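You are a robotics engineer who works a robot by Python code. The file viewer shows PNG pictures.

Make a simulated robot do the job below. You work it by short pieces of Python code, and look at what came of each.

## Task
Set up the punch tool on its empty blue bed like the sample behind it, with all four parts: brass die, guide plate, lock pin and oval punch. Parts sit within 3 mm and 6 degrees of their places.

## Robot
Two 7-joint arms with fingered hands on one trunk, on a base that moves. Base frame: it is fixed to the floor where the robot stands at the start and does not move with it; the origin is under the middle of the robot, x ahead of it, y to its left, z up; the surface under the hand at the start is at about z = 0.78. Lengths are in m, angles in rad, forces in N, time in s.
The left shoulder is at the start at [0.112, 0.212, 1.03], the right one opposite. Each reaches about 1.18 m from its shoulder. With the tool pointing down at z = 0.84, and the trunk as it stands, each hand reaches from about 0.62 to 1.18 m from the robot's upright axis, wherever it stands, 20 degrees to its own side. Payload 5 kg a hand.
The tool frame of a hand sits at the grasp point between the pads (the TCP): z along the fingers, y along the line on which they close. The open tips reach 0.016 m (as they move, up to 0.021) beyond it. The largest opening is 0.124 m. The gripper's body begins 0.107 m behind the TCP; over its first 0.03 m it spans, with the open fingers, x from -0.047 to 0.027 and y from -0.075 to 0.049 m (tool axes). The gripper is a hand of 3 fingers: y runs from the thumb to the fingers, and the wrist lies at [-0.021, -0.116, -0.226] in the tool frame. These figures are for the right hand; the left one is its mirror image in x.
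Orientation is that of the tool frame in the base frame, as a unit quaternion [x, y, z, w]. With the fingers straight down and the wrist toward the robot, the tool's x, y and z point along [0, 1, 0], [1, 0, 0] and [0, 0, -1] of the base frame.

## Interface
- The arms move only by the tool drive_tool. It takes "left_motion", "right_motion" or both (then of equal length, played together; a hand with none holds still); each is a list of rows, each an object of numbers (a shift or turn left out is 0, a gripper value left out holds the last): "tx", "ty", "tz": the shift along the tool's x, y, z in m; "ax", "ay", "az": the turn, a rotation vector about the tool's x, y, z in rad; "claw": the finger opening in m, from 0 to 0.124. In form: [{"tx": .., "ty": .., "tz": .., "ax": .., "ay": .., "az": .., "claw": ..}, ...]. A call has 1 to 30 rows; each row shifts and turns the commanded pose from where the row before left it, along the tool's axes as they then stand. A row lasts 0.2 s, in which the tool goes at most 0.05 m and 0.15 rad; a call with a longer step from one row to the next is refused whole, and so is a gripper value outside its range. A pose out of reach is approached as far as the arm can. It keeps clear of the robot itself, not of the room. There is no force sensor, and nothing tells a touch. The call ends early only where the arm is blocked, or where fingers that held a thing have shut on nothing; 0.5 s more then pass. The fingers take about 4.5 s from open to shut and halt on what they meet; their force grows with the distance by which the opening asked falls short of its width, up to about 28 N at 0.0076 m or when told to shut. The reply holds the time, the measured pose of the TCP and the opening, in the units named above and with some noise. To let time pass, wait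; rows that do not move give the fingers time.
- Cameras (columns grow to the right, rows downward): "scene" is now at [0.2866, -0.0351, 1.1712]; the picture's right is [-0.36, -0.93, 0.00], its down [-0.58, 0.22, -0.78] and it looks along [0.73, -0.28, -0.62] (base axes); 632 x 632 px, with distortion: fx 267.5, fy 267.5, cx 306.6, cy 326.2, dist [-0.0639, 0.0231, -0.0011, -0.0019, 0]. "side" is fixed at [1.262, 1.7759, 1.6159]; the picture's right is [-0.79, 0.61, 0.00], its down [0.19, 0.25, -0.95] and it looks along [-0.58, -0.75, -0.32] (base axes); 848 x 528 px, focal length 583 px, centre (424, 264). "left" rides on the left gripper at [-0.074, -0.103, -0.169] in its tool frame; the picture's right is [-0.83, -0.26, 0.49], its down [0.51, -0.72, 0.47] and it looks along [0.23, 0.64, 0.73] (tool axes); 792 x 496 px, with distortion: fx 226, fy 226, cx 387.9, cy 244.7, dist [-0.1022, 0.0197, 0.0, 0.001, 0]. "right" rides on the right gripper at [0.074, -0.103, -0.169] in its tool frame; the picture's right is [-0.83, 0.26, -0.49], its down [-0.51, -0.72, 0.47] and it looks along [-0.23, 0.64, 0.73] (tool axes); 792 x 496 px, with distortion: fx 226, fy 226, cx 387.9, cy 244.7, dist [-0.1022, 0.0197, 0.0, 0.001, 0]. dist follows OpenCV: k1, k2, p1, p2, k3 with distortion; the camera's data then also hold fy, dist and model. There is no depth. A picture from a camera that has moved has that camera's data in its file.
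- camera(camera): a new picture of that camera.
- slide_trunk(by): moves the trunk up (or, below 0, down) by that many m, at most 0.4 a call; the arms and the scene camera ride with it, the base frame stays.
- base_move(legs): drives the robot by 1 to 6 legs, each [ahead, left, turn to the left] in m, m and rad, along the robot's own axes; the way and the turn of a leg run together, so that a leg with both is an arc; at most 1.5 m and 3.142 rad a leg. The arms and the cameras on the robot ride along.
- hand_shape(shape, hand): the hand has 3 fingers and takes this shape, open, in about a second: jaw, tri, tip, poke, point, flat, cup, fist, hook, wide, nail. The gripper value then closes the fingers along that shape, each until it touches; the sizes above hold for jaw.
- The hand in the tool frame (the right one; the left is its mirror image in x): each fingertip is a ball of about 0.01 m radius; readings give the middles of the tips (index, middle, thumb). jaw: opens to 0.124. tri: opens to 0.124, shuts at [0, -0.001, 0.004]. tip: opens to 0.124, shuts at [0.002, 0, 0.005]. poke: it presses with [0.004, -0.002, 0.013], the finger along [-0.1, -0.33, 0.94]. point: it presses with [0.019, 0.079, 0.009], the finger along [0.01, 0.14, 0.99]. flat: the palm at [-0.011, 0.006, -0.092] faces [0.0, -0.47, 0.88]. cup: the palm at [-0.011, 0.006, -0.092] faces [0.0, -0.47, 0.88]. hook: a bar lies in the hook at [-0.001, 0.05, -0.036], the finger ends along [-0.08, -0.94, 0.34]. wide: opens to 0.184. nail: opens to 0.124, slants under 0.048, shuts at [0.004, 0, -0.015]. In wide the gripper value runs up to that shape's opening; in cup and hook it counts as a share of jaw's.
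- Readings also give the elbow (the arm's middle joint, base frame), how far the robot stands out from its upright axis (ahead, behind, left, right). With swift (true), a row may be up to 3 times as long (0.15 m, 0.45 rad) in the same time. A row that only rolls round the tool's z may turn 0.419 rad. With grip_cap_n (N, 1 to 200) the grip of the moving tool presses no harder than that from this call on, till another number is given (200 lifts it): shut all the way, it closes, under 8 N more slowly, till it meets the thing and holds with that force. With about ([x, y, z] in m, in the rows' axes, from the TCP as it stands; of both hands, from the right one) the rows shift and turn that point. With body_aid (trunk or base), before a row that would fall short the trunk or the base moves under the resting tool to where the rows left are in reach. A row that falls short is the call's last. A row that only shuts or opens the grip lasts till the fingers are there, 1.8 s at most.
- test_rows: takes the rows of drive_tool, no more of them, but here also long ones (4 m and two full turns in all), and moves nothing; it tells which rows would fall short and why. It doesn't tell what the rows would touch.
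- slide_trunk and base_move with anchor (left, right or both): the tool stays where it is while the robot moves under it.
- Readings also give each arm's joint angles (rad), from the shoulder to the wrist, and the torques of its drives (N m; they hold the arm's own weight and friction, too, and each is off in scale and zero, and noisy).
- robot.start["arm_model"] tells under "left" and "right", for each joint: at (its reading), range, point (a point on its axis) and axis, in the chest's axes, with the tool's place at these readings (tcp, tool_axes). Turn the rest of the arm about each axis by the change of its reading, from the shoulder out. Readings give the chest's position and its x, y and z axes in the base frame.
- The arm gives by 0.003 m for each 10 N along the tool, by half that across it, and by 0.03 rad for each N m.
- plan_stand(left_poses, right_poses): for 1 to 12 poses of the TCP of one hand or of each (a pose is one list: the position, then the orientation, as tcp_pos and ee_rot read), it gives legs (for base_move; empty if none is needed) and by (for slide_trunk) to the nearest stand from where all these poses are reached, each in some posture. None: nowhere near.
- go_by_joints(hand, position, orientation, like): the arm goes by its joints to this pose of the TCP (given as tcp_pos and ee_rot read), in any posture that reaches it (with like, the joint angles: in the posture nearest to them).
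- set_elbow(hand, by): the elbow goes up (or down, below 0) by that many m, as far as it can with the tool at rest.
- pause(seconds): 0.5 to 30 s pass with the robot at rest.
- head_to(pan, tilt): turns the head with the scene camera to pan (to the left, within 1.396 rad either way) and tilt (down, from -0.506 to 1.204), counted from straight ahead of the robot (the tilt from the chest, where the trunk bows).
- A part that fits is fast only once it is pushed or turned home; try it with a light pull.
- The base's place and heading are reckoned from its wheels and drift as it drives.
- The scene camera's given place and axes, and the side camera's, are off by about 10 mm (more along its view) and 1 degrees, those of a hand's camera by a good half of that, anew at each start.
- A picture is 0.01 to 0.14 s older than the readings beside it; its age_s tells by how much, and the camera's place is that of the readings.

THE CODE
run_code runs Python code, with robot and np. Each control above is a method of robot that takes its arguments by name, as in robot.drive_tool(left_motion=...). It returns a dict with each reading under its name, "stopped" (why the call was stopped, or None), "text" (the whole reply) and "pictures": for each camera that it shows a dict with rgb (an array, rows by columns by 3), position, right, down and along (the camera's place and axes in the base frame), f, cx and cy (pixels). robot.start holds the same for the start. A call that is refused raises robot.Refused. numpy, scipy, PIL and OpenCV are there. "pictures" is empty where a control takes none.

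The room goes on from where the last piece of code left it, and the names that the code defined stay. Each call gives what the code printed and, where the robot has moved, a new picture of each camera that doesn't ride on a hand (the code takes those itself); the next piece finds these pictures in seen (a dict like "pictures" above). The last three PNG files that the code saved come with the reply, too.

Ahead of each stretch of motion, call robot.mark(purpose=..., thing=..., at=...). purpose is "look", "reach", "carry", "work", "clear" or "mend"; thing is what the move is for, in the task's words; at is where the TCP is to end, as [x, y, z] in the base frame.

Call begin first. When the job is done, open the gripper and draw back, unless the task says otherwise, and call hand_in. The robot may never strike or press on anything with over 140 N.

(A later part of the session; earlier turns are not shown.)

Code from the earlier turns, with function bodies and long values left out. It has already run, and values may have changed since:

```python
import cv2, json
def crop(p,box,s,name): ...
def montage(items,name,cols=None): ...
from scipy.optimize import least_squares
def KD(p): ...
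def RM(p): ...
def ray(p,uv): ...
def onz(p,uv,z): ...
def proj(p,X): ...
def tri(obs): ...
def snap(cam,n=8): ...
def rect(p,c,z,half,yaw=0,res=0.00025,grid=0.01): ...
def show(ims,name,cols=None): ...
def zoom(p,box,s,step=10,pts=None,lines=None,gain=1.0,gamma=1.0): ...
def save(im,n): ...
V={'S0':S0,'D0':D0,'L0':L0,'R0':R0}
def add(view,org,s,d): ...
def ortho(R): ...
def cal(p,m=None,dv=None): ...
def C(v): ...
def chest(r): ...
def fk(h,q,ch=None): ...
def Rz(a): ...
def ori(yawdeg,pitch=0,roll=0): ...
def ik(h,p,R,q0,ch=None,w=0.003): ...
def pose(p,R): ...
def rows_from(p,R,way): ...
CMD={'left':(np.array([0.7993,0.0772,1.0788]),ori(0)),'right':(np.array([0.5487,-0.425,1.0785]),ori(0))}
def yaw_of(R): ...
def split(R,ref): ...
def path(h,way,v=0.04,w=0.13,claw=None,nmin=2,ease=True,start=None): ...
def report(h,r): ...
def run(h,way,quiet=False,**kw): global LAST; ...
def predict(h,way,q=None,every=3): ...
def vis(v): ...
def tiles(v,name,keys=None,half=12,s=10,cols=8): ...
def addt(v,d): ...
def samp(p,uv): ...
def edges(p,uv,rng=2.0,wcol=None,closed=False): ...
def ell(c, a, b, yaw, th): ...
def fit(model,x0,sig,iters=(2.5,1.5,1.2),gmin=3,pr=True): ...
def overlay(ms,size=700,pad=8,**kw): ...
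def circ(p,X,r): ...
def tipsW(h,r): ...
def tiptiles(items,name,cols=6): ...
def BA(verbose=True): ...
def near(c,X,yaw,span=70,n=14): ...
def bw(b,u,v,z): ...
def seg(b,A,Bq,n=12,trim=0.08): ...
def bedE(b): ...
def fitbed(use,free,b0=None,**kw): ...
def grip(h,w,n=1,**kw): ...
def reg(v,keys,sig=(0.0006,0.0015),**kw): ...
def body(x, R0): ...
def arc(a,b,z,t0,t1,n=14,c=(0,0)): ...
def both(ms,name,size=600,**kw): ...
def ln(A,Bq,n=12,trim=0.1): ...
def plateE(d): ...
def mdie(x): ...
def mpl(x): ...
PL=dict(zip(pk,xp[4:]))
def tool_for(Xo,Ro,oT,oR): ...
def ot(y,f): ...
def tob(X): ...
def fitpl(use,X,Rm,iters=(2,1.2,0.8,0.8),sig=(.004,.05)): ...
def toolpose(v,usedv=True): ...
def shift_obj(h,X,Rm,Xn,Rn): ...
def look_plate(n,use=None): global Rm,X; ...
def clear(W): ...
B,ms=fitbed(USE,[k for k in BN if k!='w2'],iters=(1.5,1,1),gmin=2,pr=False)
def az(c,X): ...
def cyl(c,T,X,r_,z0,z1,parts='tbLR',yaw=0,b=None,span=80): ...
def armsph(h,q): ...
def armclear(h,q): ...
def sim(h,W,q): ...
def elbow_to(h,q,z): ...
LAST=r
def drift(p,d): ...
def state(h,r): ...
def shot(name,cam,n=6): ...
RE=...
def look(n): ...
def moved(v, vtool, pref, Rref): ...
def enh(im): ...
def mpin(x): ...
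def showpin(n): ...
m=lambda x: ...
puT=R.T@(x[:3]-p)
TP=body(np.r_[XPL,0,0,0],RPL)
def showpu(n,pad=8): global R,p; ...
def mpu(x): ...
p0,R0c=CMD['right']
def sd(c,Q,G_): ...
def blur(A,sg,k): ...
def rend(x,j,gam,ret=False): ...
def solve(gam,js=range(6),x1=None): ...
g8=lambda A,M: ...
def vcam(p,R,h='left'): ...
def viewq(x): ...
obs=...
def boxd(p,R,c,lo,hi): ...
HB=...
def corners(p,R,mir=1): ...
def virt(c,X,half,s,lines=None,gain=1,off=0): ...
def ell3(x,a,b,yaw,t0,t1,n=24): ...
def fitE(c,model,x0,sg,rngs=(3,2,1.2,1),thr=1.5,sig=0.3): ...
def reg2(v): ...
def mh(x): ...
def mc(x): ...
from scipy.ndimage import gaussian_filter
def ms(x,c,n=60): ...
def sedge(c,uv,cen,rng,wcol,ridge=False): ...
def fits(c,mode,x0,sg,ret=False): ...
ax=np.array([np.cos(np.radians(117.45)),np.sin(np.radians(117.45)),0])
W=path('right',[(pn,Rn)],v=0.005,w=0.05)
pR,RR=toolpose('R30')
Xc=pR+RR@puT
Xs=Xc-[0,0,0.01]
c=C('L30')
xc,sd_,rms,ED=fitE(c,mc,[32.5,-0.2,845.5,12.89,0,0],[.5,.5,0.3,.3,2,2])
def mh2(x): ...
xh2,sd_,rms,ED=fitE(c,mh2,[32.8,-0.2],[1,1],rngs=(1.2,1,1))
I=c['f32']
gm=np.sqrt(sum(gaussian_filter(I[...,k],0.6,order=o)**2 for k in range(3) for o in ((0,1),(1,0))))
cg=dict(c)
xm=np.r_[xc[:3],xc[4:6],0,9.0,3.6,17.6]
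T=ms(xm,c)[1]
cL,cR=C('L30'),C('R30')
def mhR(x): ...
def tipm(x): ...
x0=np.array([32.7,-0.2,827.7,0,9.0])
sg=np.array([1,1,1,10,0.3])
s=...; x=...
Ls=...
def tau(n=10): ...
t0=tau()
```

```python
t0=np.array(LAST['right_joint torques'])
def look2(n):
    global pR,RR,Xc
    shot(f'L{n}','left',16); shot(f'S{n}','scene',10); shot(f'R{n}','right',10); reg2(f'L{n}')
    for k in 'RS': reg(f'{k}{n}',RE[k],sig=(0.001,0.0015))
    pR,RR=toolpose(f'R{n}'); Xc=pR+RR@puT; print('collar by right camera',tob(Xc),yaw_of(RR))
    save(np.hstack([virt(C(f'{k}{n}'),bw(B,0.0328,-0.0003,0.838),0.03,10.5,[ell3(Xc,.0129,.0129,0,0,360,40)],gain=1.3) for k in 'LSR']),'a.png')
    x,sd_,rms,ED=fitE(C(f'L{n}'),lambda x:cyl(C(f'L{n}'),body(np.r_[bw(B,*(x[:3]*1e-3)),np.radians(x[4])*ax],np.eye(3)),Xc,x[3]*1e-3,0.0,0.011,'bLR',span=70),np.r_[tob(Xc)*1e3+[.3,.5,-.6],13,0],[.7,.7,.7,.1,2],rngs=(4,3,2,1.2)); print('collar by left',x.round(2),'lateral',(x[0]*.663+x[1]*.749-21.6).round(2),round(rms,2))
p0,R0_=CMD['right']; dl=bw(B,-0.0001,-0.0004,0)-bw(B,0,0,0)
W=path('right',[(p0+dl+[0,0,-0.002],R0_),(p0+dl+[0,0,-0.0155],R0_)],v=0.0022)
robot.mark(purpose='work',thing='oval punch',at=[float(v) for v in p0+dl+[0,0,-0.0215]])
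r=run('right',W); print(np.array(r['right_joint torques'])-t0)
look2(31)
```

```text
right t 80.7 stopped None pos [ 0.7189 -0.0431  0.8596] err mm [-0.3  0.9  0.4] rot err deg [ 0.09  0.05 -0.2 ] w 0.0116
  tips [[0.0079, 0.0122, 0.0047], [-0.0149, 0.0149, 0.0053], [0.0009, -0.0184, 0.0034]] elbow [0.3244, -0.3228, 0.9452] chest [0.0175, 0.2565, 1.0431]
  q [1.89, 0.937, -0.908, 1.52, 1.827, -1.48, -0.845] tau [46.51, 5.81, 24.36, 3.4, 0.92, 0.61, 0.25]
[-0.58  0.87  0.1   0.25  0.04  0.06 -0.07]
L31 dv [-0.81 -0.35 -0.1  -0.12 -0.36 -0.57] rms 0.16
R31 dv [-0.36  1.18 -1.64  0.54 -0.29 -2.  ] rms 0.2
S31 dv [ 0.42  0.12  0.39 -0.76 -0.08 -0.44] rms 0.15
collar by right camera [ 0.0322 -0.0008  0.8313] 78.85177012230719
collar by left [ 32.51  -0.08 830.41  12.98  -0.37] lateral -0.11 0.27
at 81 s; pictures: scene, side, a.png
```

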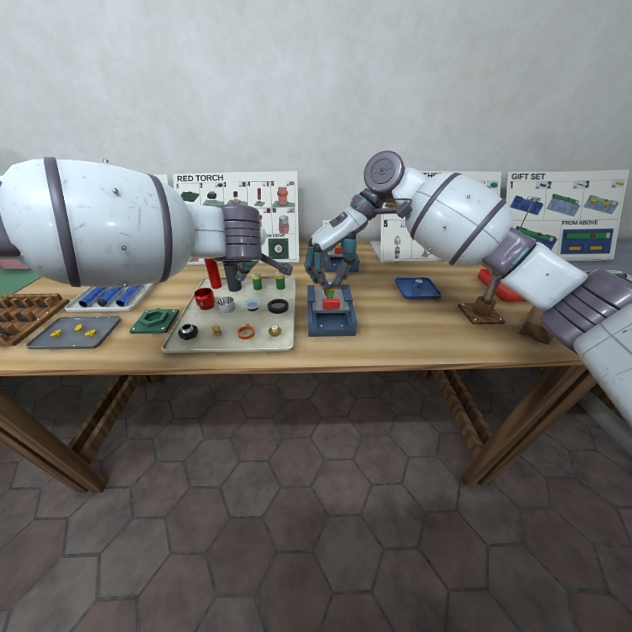

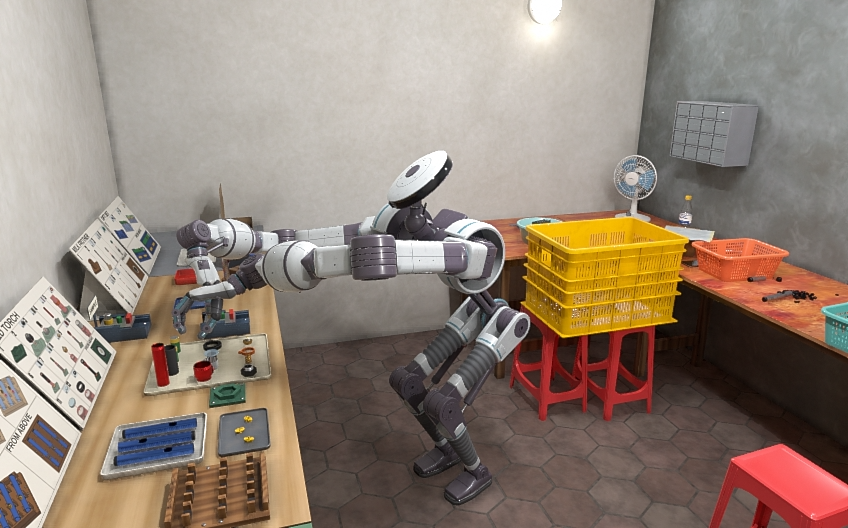

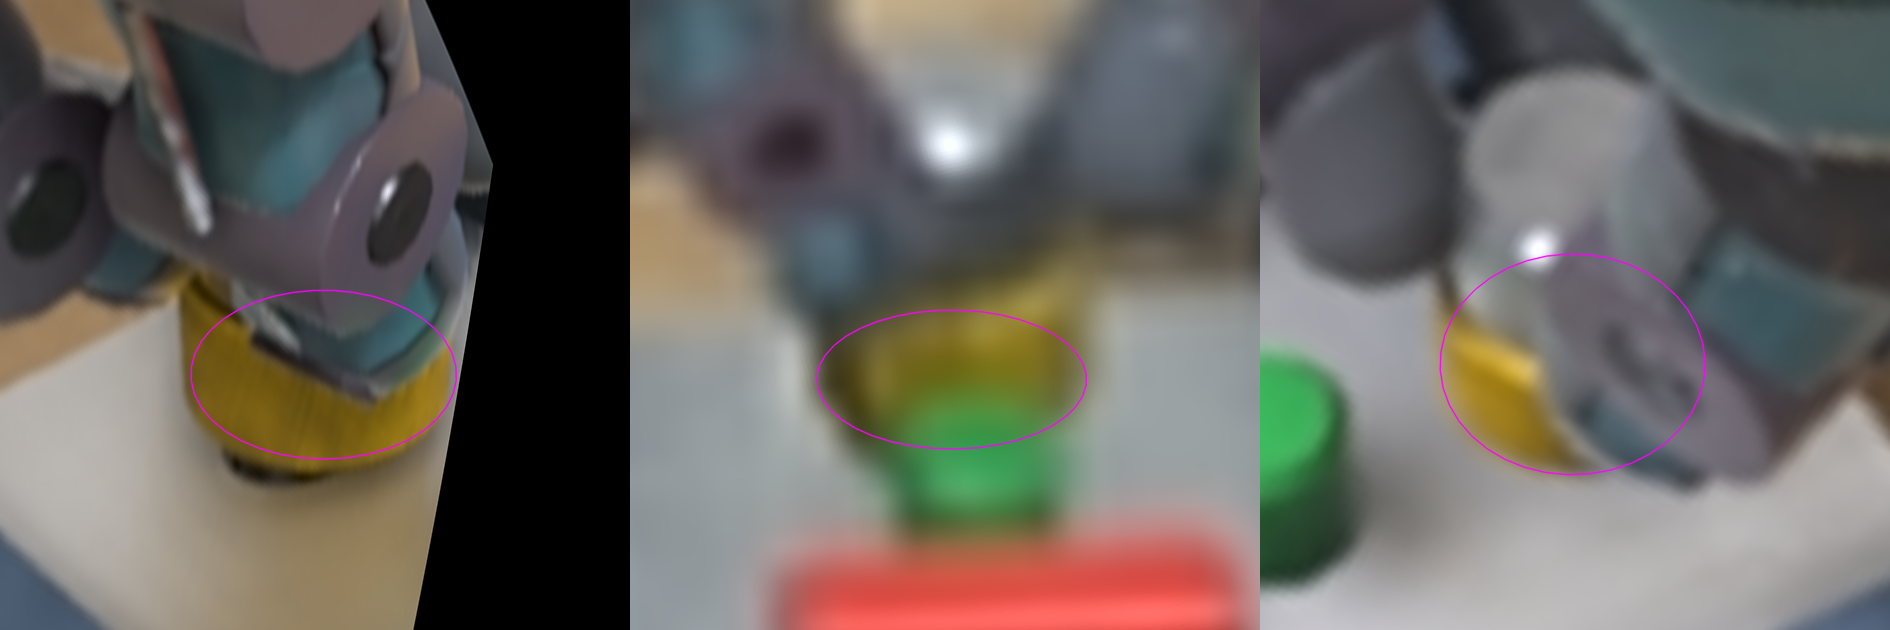

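```python
t0=np.array(LAST['right_joint torques'])
p0,R0_=CMD['right']
W=path('right',[(p0+[0.0002,-0.0001,-0.0068],R0_)],v=0.002)
robot.mark(purpose='work',thing='oval punch',at=[float(v) for v in W[-1][0]])
r=run('right',W); print(np.array(r['right_joint torques'])-t0)
look2(32)
```

```text
right t 82.2 stopped None pos [ 0.7194 -0.0435  0.8546] err mm [0.  0.6 2.2] rot err deg [ 0.18 -0.19 -0.31] w 0.0117
  tips [[0.0079, 0.0122, 0.0047], [-0.0149, 0.0149, 0.0053], [0.0009, -0.0184, 0.0034]] elbow [0.3245, -0.3251, 0.9393] chest [0.017, 0.2567, 1.0432]
  q [1.88, 0.937, -0.906, 1.522, 1.824, -1.473, -0.85] tau [43.42, 5.14, 20.92, 2.92, 0.55, 0.26, 0.27]
[-3.09 -0.67 -3.44 -0.48 -0.37 -0.35  0.02]
L32 dv [-0.81 -0.59  0.27  0.6  -0.52  0.17] rms 0.23
R32 dv [-1.82  1.2   0.08  0.32 -0.51 -1.96] rms 0.2
S32 dv [ 0.33  0.13  0.35 -0.74 -0.13 -0.36] rms 0.15
collar by right camera [ 0.0322 -0.0007  0.8259] 78.88966212392567
collar by left [ 32.74  -0.04 825.09  12.95   0.41] lateral 0.07 0.42
at 82 s; pictures: scene, side, a.png
```

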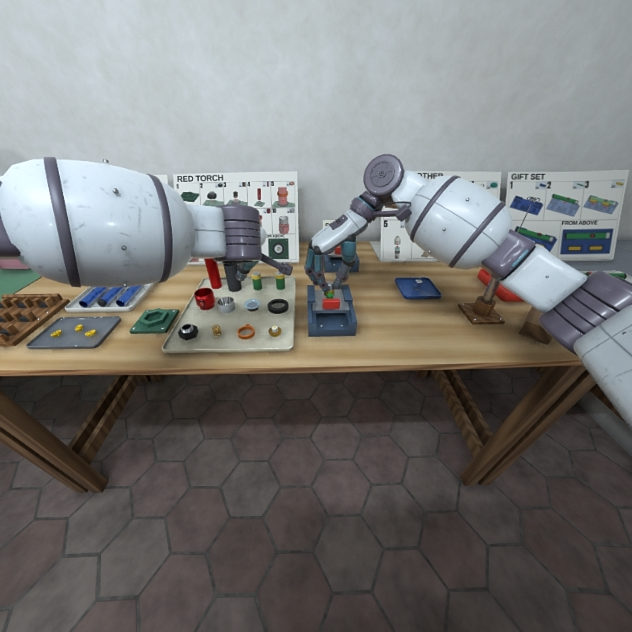

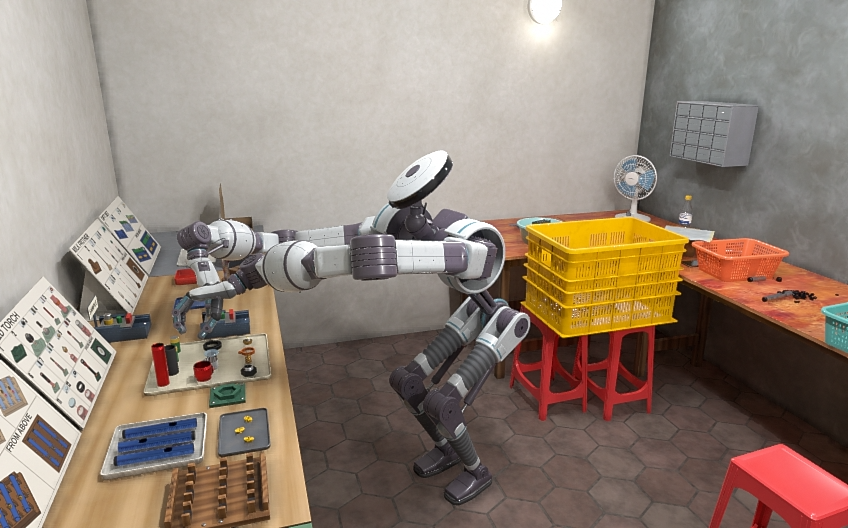

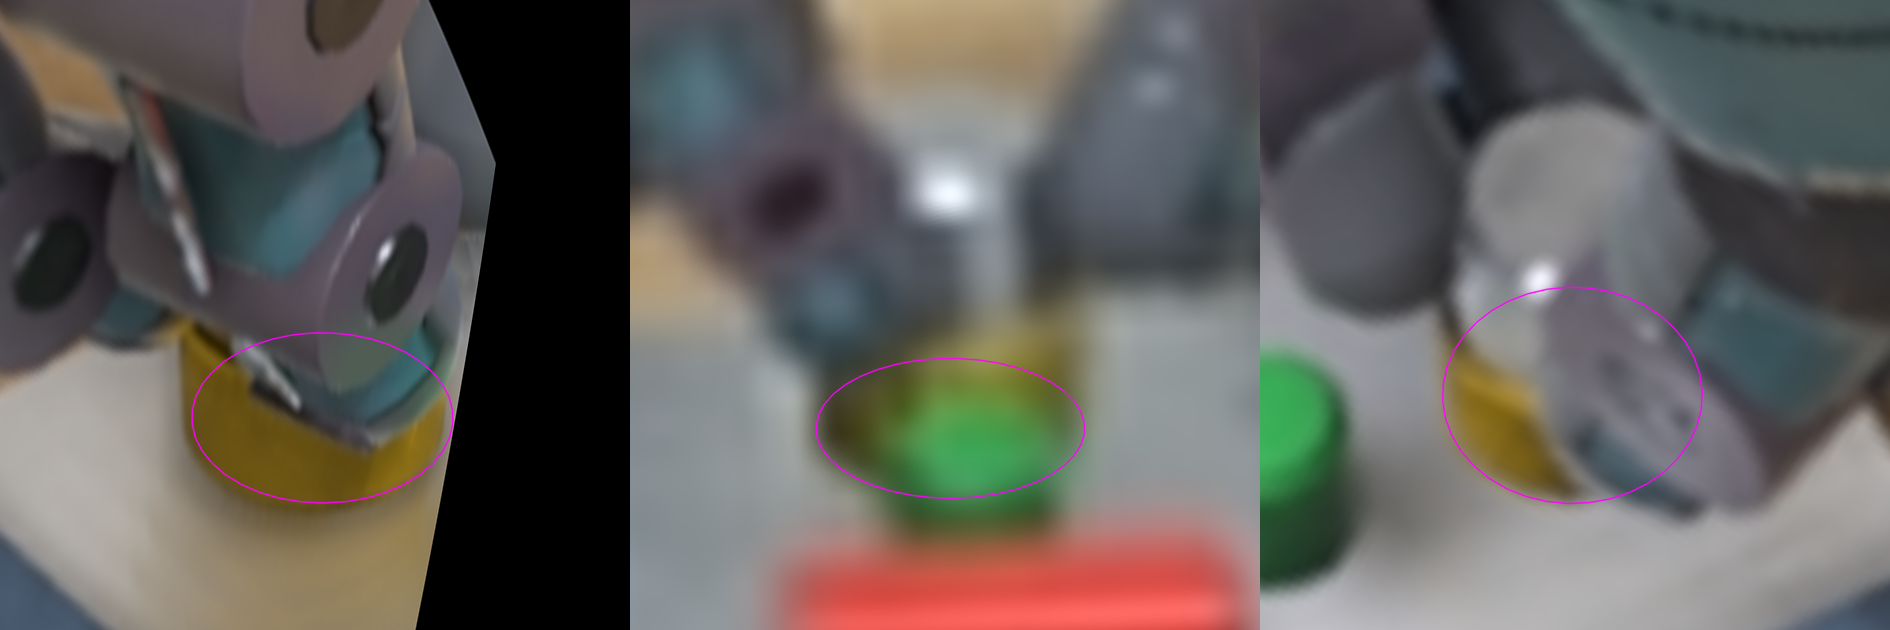

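```python
shot('L32b','left',40); reg2('L32b')
p0,R0_=CMD['right']
pend=p0+[-0.01,-0.03,0.09]
robot.mark(purpose='clear',thing='oval punch',at=[float(v) for v in pend])
r=run('right',[(p0+[0,0,0.0013],R0_,None),(p0+[0,0,0.0013],R0_,0.036)])
look2(33); shot('L33b','left',40); reg2('L33b')
def unwrap(c,o,r_=0.013):
    t=np.radians(np.arange(40,195,0.1)); z=np.arange(0.014,-0.002,-0.00005); T_,Z=np.meshgrid(t,z)
    m=proj(c,o+np.c_[r_*np.cos(T_).ravel(),r_*np.sin(T_).ravel(),Z.ravel()]).reshape(*Z.shape,2).astype(np.float32)
    return cv2.remap(c['f32'],m[...,0],m[...,1],cv2.INTER_CUBIC)
o=bw(B,0.03274,-0.00004,0.825); Us=[unwrap(C(v),o) for v in ('L32b','L33b')]
save(np.clip(np.vstack(Us)*1.8,0,255).astype(np.uint8),'b.png')
```

```text
L32b dv [-0.72 -0.6   0.29  0.68 -0.65  0.17] rms 0.23
right t 83.9 stopped None pos [ 0.7182 -0.0434  0.8545] err mm [-1.2  0.7  0.8] rot err deg [ 0.19 -0.07 -0.31] w 0.0362
  tips [[0.0084, 0.0281, 0.0048], [-0.0169, 0.0278, 0.0052], [0.0004, -0.029, 0.0031]] elbow [0.3245, -0.3251, 0.9393] chest [0.0174, 0.2566, 1.0431]
  q [1.88, 0.937, -0.906, 1.522, 1.824, -1.475, -0.848] tau [46.29, 5.11, 23.36, 3.1, 0.87, 0.47, 0.31]
L33 dv [-1.09 -0.5  -0.16  0.01 -0.79 -0.86] rms 0.3
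R33 dv [-1.79  1.1  -0.07  0.06 -0.55 -2.93] rms 0.25
S33 dv [ 0.29  0.33 -0.06 -0.18 -0.17 -0.02] rms 0.2
collar by right camera [ 0.032  -0.0007  0.8254] 78.9373941008782
collar by left [ 32.81   0.03 824.51  12.55  -0.08] lateral 0.17 0.36
L33b dv [-1.03 -0.53 -0.1   0.09 -0.62 -0.5 ] rms 0.32
at 84 s; pictures: scene, side, a.png, b.png
```

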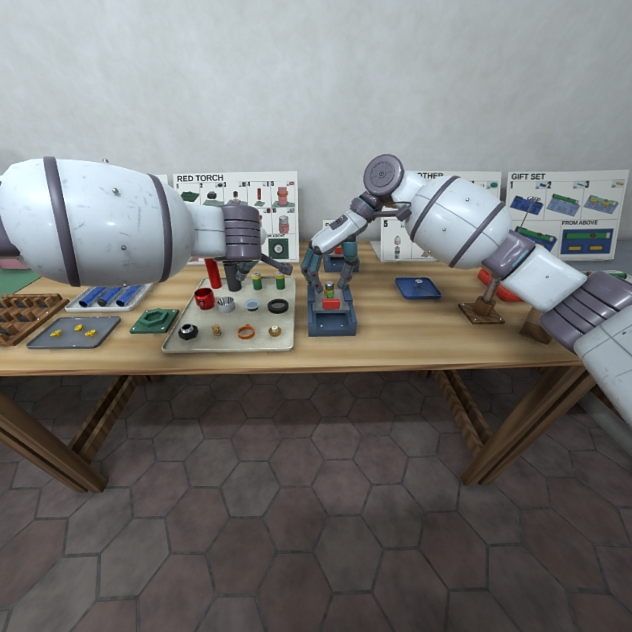

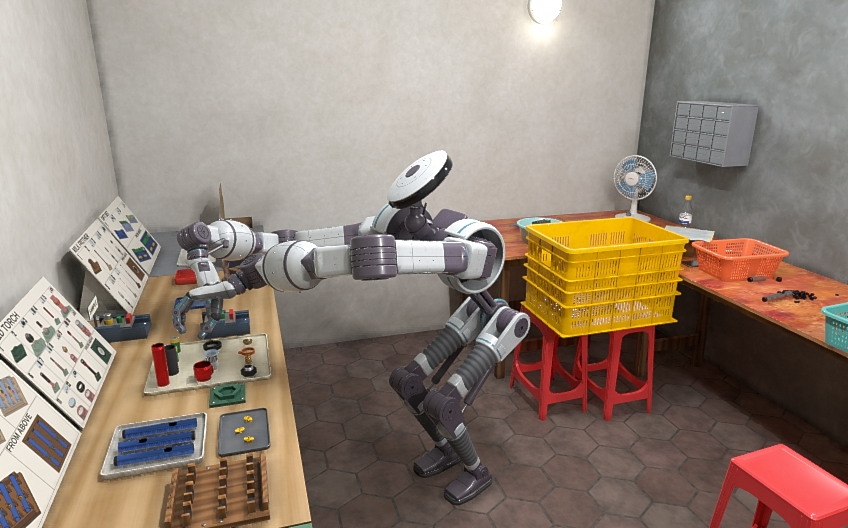

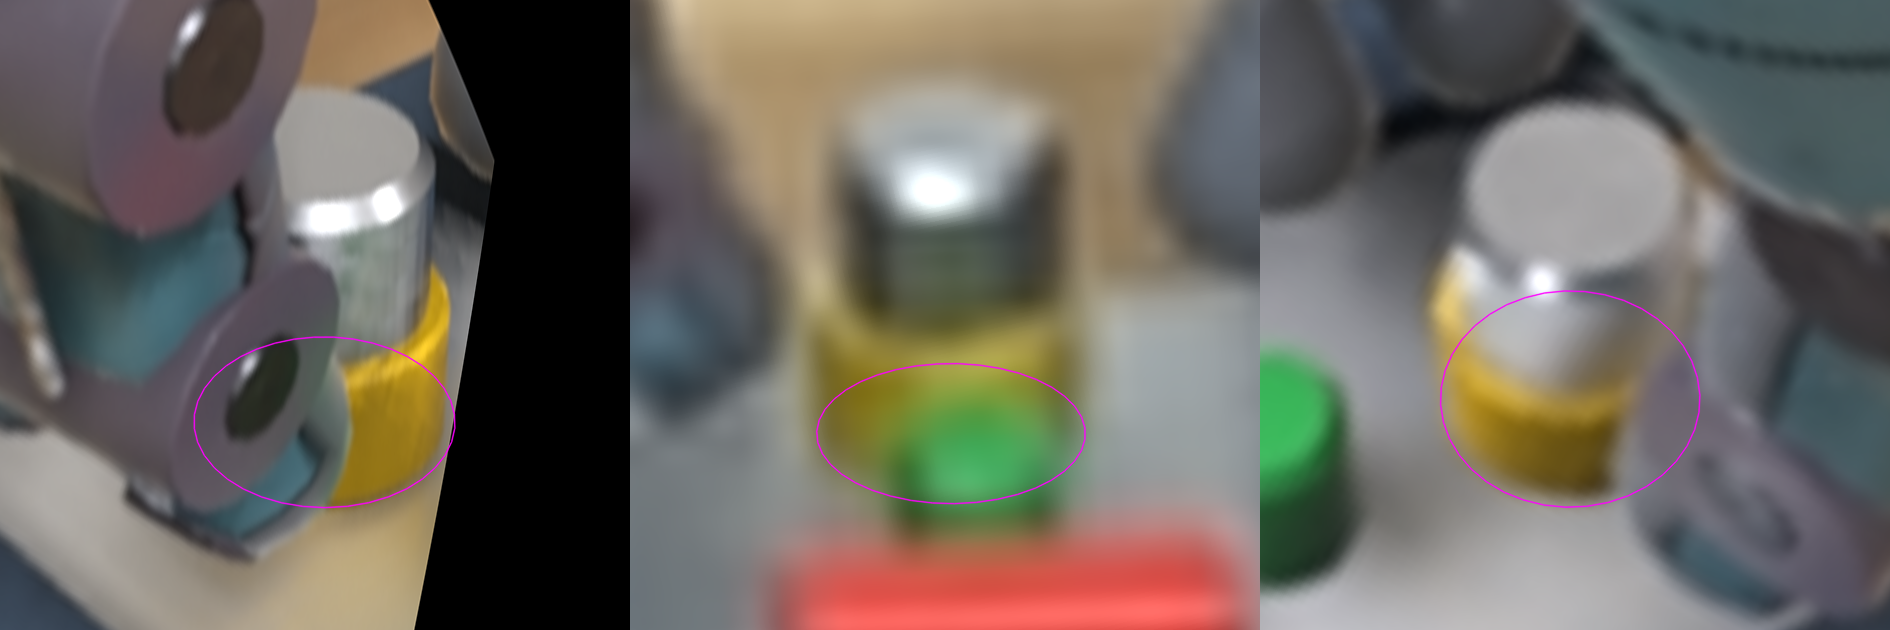

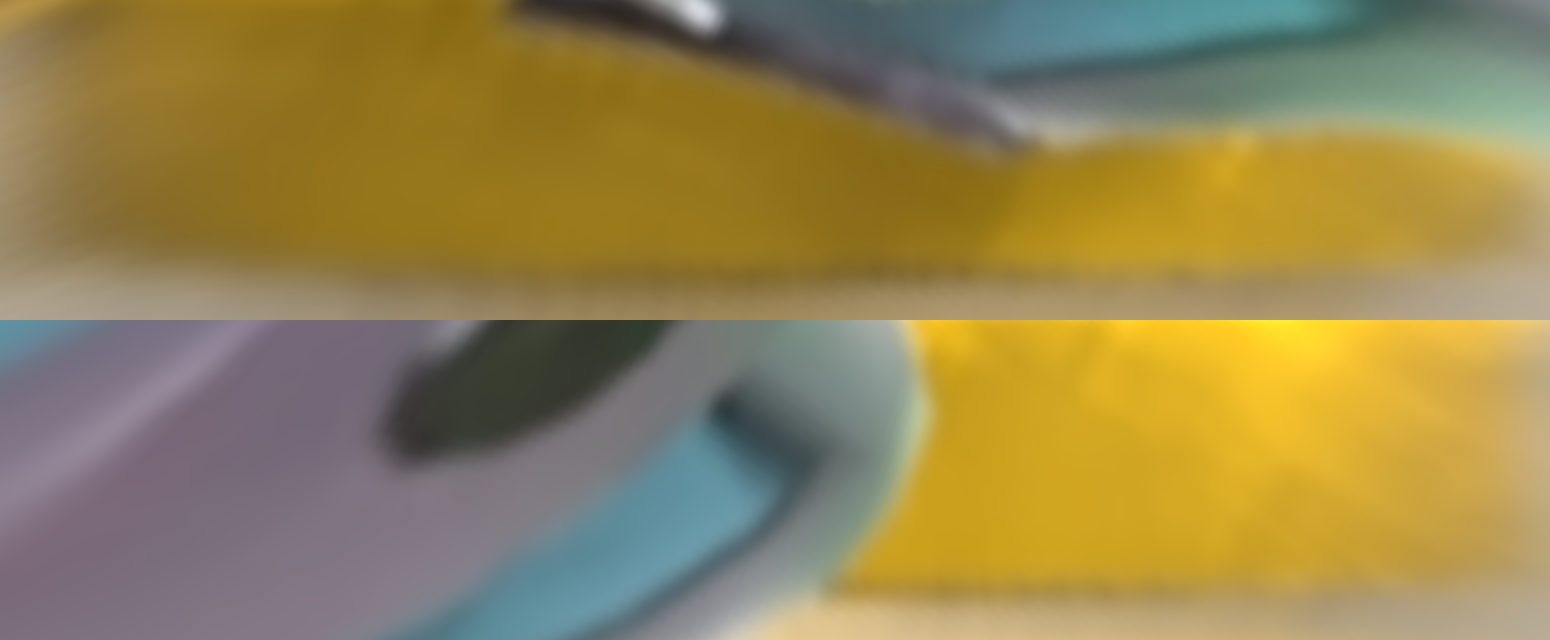

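```python
p0,R0_=CMD['right']; pend=np.array([0.685,-0.045,0.95])
WR=path('right',[(p0+[0,0,0.035],R0_),(pend,R0_)],v=0.015)
WL=path('left',[(np.array([0.72,0.165,0.91]),ori(-40))],v=0.05,w=0.14,nmin=len(WR))
sc=sim('right',WR,np.array(LAST['right_joint angles']))[0]; print(len(WR),len(WL),sc,clear(WR))
dmin=min(boxd(w_[0],w_[1],np.r_[o,z],lo,hi)-r_ for o,zt,r_ in obs for w_ in WL for lo,hi in HB for z in (zt-0.005,zt-0.03))
hh=[np.linalg.norm(corners(*a[:2])[:128,None]-corners(*b[:2],-1)[:128],axis=2).min().round(3) for a,b in zip(WL,WR)]; print(dmin,hh)
assert len(WR)==len(WL) and sc.min()>35 and dmin>0.01 and min(hh)>0.02
rl,rr=rows_from(*CMD['left'],WL),rows_from(*CMD['right'],WR)
t=robot.test_rows(left_motion=rl,right_motion=rr)['text']; print(t); assert 'every row is in reach' in t
robot.mark(purpose='clear',thing='oval punch',at=[float(v) for v in pend])
r=robot.drive_tool(left_motion=rl,right_motion=rr); LAST=r; CMD['left']=WL[-1][:2]; CMD['right']=WR[-1][:2]; report('left',r); report('right',r)
look(34)
save(np.vstack([V['L34']['rgb'],V['R34']['rgb']]),'a.png')
save(np.hstack([virt(C(f'{k}34'),bw(B,0.005,0,0.83),0.08,4,gain=1.3) for k in 'LSR']),'b.png')
```

```text
10 10 [65. 66. 66. 64. 63. 61. 60. 59. 58. 58.] [194. 196. 196. 197. 196. 195. 193. 192. 191. 191.]
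0.015803759716144013 [np.float64(0.047), np.float64(0.045), np.float64(0.044), np.float64(0.045), np.float64(0.05), np.float64(0.057), np.float64(0.06), np.float64(0.064), np.float64(0.068), np.float64(0.069)]
every row is in reach
left fingertips at the last pose, as now bent (base frame): [[0.735, 0.141, 0.907], [0.75, 0.158, 0.907], [0.7, 0.18, 0.907]]
right fingertips at the last pose, as now bent (base frame): [[0.682, -0.017, 0.946], [0.706, -0.022, 0.946], [0.68, -0.075, 0.947]]
left t 86.3 stopped None pos [0.7195 0.1637 0.9119] err mm [-0.5 -1.3  1.9] rot err deg [-0.01 -0.26 -0.21] w 0.0331
  tips [[-0.0086, 0.0244, 0.0036], [0.0147, 0.026, 0.0047], [0.0008, -0.0269, 0.0036]] elbow [0.4549, 0.6493, 1.1696] chest [0.0168, 0.2579, 1.0437]
  q [2.59, 0.463, -1.791, 1.71, 1.489, -0.918, 0.642] tau [32.57, -3.24, 21.21, -0.2, 0.18, 1.26, -0.06]
right t 86.3 stopped None pos [ 0.6855 -0.0441  0.9505] err mm [0.5 0.9 0.5] rot err deg [ 0.19 -0.07 -0.31] w 0.0365
  tips [[0.0084, 0.0281, 0.0048], [-0.0169, 0.0278, 0.0052], [0.0004, -0.029, 0.0031]] elbow [0.3211, -0.3348, 0.9763] chest [0.0168, 0.2579, 1.0437]
  q [1.991, 0.97, -0.878, 1.585, 1.887, -1.569, -0.74] tau [44.36, 3.27, 22.51, 1.96, 0.84, 0.53, 0.26]
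L34 dv [-0.17 -0.56 -1.35 -0.08  0.33 -0.05] rms 0.15
S34 dv [ 0.34  0.22  0.64 -0.99 -0.07 -0.82] rms 0.14
R34 dv [-1.22  1.48 -0.7  -0.3  -1.05 -1.16] rms 0.17
at 86 s; pictures: scene, side, a.png, b.png
```

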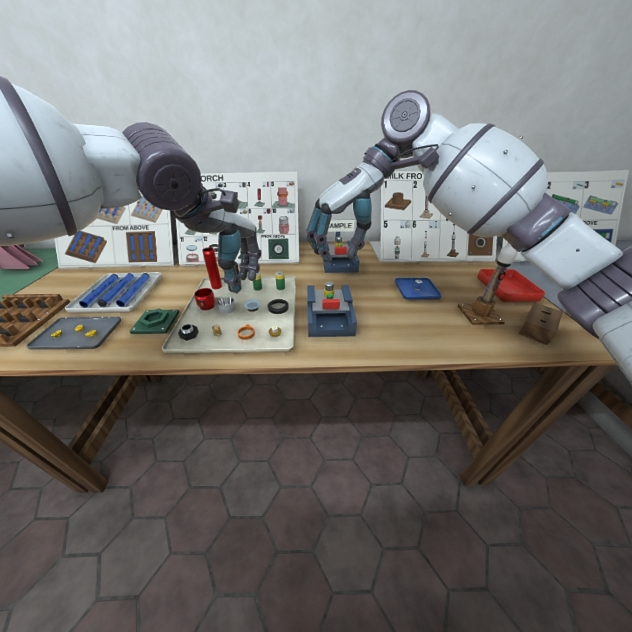

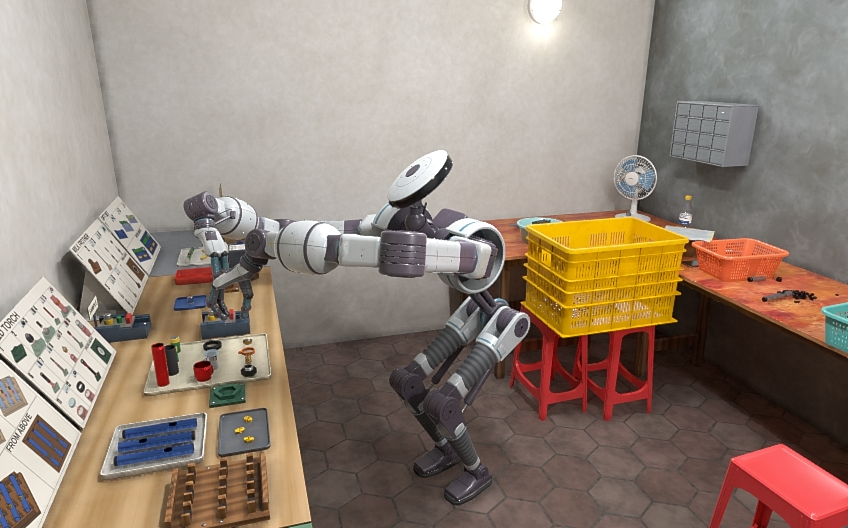

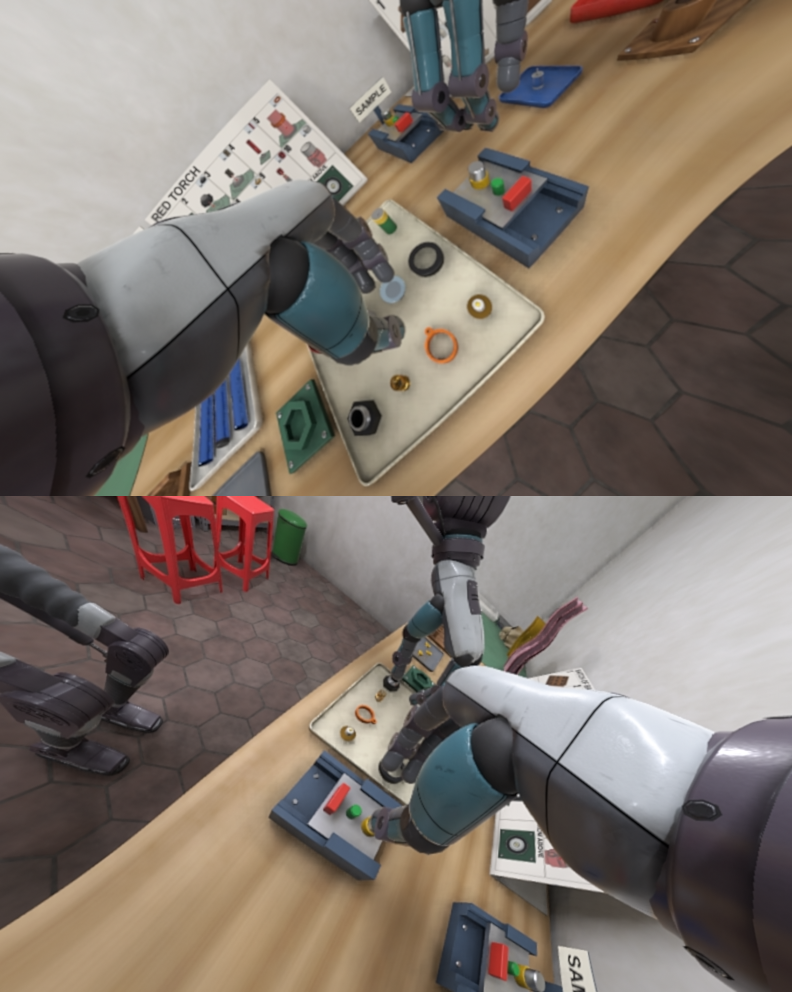

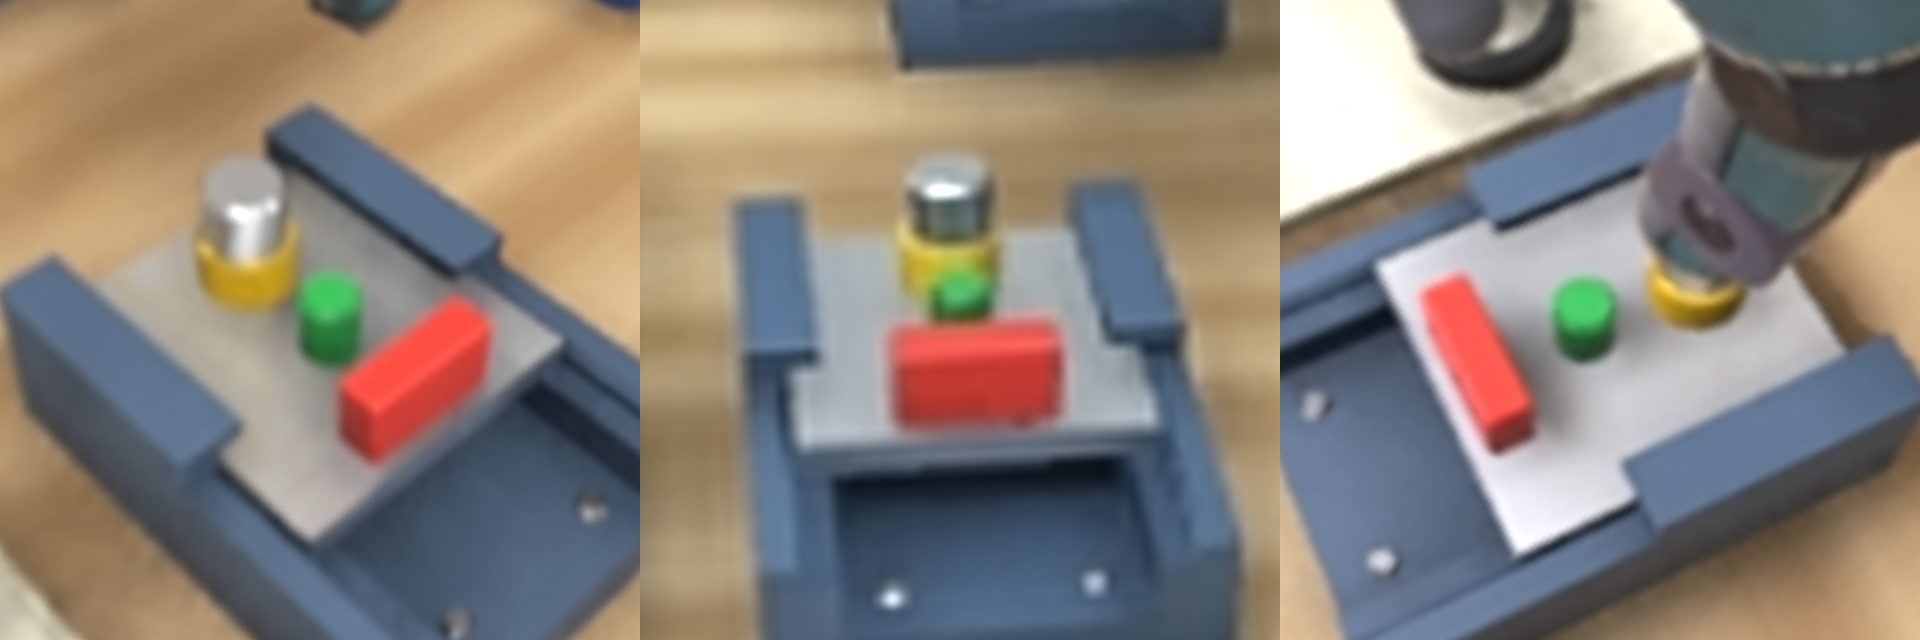

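```python
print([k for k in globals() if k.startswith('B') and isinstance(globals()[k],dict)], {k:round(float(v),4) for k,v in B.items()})
def ray_plane(c,uv,z):
    s=least_squares(lambda x:proj(c,np.r_[x,z])[0]-uv,[0.95,-0.15]); return np.r_[s.x,z]
print(ray_plane(C('S34'),[341.5,272.5],0.782))
def model(b,c):
    E=bedE(b); L=[E[k+s] for k in ('topO','topI','topN','topF','walO') for s in 'LR']+[E['floN'],E['botN']]
    f=lambda X:np.array([bw(b,*tob(x)) for x in X])
    PE=plateE(PL); L+=[f(TP(PE[k])) for k in ('tN','hN','hF','hL','hR')]
    for u,r_,z in ((0.0328,.013,.8246),(0.0328,.013,.8376),(0.0328,.0095,.8556),(0.0008,.008,.8242),(0.0008,.008,.8412)): L.append(ell3(bw(b,u,-0.0003,z),r_,r_,0,0,360,30))
    return L
o=ray_plane(C('S34'),[341.5,272.5],0.782)-(bw(B,B['un'],0,0.782)-bw(B,0,0,0.782))
x=np.array([o[0],o[1],B['yaw']]); KS={'S34':'botN floN walNL walNR','L34':'botN botL walOL walOR floN','R34':'botN floN walOL topOL topNL walIL'}
mk=lambda x:{**B,'cx':x[0],'cy':x[1],'yaw':x[2]}
for rng in (5,3,2,1.2):
    E=bedE(mk(x)); ED={(v,k):edges(C(v),proj(C(v),E[k]),min(rng,1.5) if v[0]=='S' else rng) for v in KS for k in KS[v].split()}; CS={v:C(v) for v in KS}
    def f(x):
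        E=bedE(mk(x)); return np.concatenate([((proj(CS[v],E[k])-e[0])*e[1]).sum(1)*(e[2]>2)/.4 for (v,k),e in ED.items()])
    s=least_squares(f,x,loss='soft_l1',x_scale=[.001,.001,.01]); x=s.x
print(x,0.4*np.sqrt(np.mean(s.fun**2))); BSm=mk(x)
rows=[np.hstack([virt(C(v),bw(b,0.005,0,0.83),0.08,4,model(b,C(v)),gain=1.3) for v in ('L34','S34','R34')]) for b in (B,BSm)]
save(np.vstack(rows),'a.png')
d0=robot.start['pictures']['side']; save(np.hstack([zoom(q,(60,170,330,520),3.4,step=0) for q in (d0,V['D34'])]),'b.png')
save(np.vstack([zoom(robot.start['pictures']['scene'],(0,150,632,400),3,step=0),zoom(V['S34'],(0,150,632,400),3,step=0)]),'c.png')
```

```text
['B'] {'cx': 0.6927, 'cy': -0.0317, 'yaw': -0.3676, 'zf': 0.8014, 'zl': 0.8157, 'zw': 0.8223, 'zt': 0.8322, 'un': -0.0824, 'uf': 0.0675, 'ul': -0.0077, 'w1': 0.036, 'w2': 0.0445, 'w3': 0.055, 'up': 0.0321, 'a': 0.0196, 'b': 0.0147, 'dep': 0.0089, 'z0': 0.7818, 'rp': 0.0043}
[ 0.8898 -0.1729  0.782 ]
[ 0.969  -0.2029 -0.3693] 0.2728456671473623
at 86 s; pictures: a.png, b.png, c.png
```

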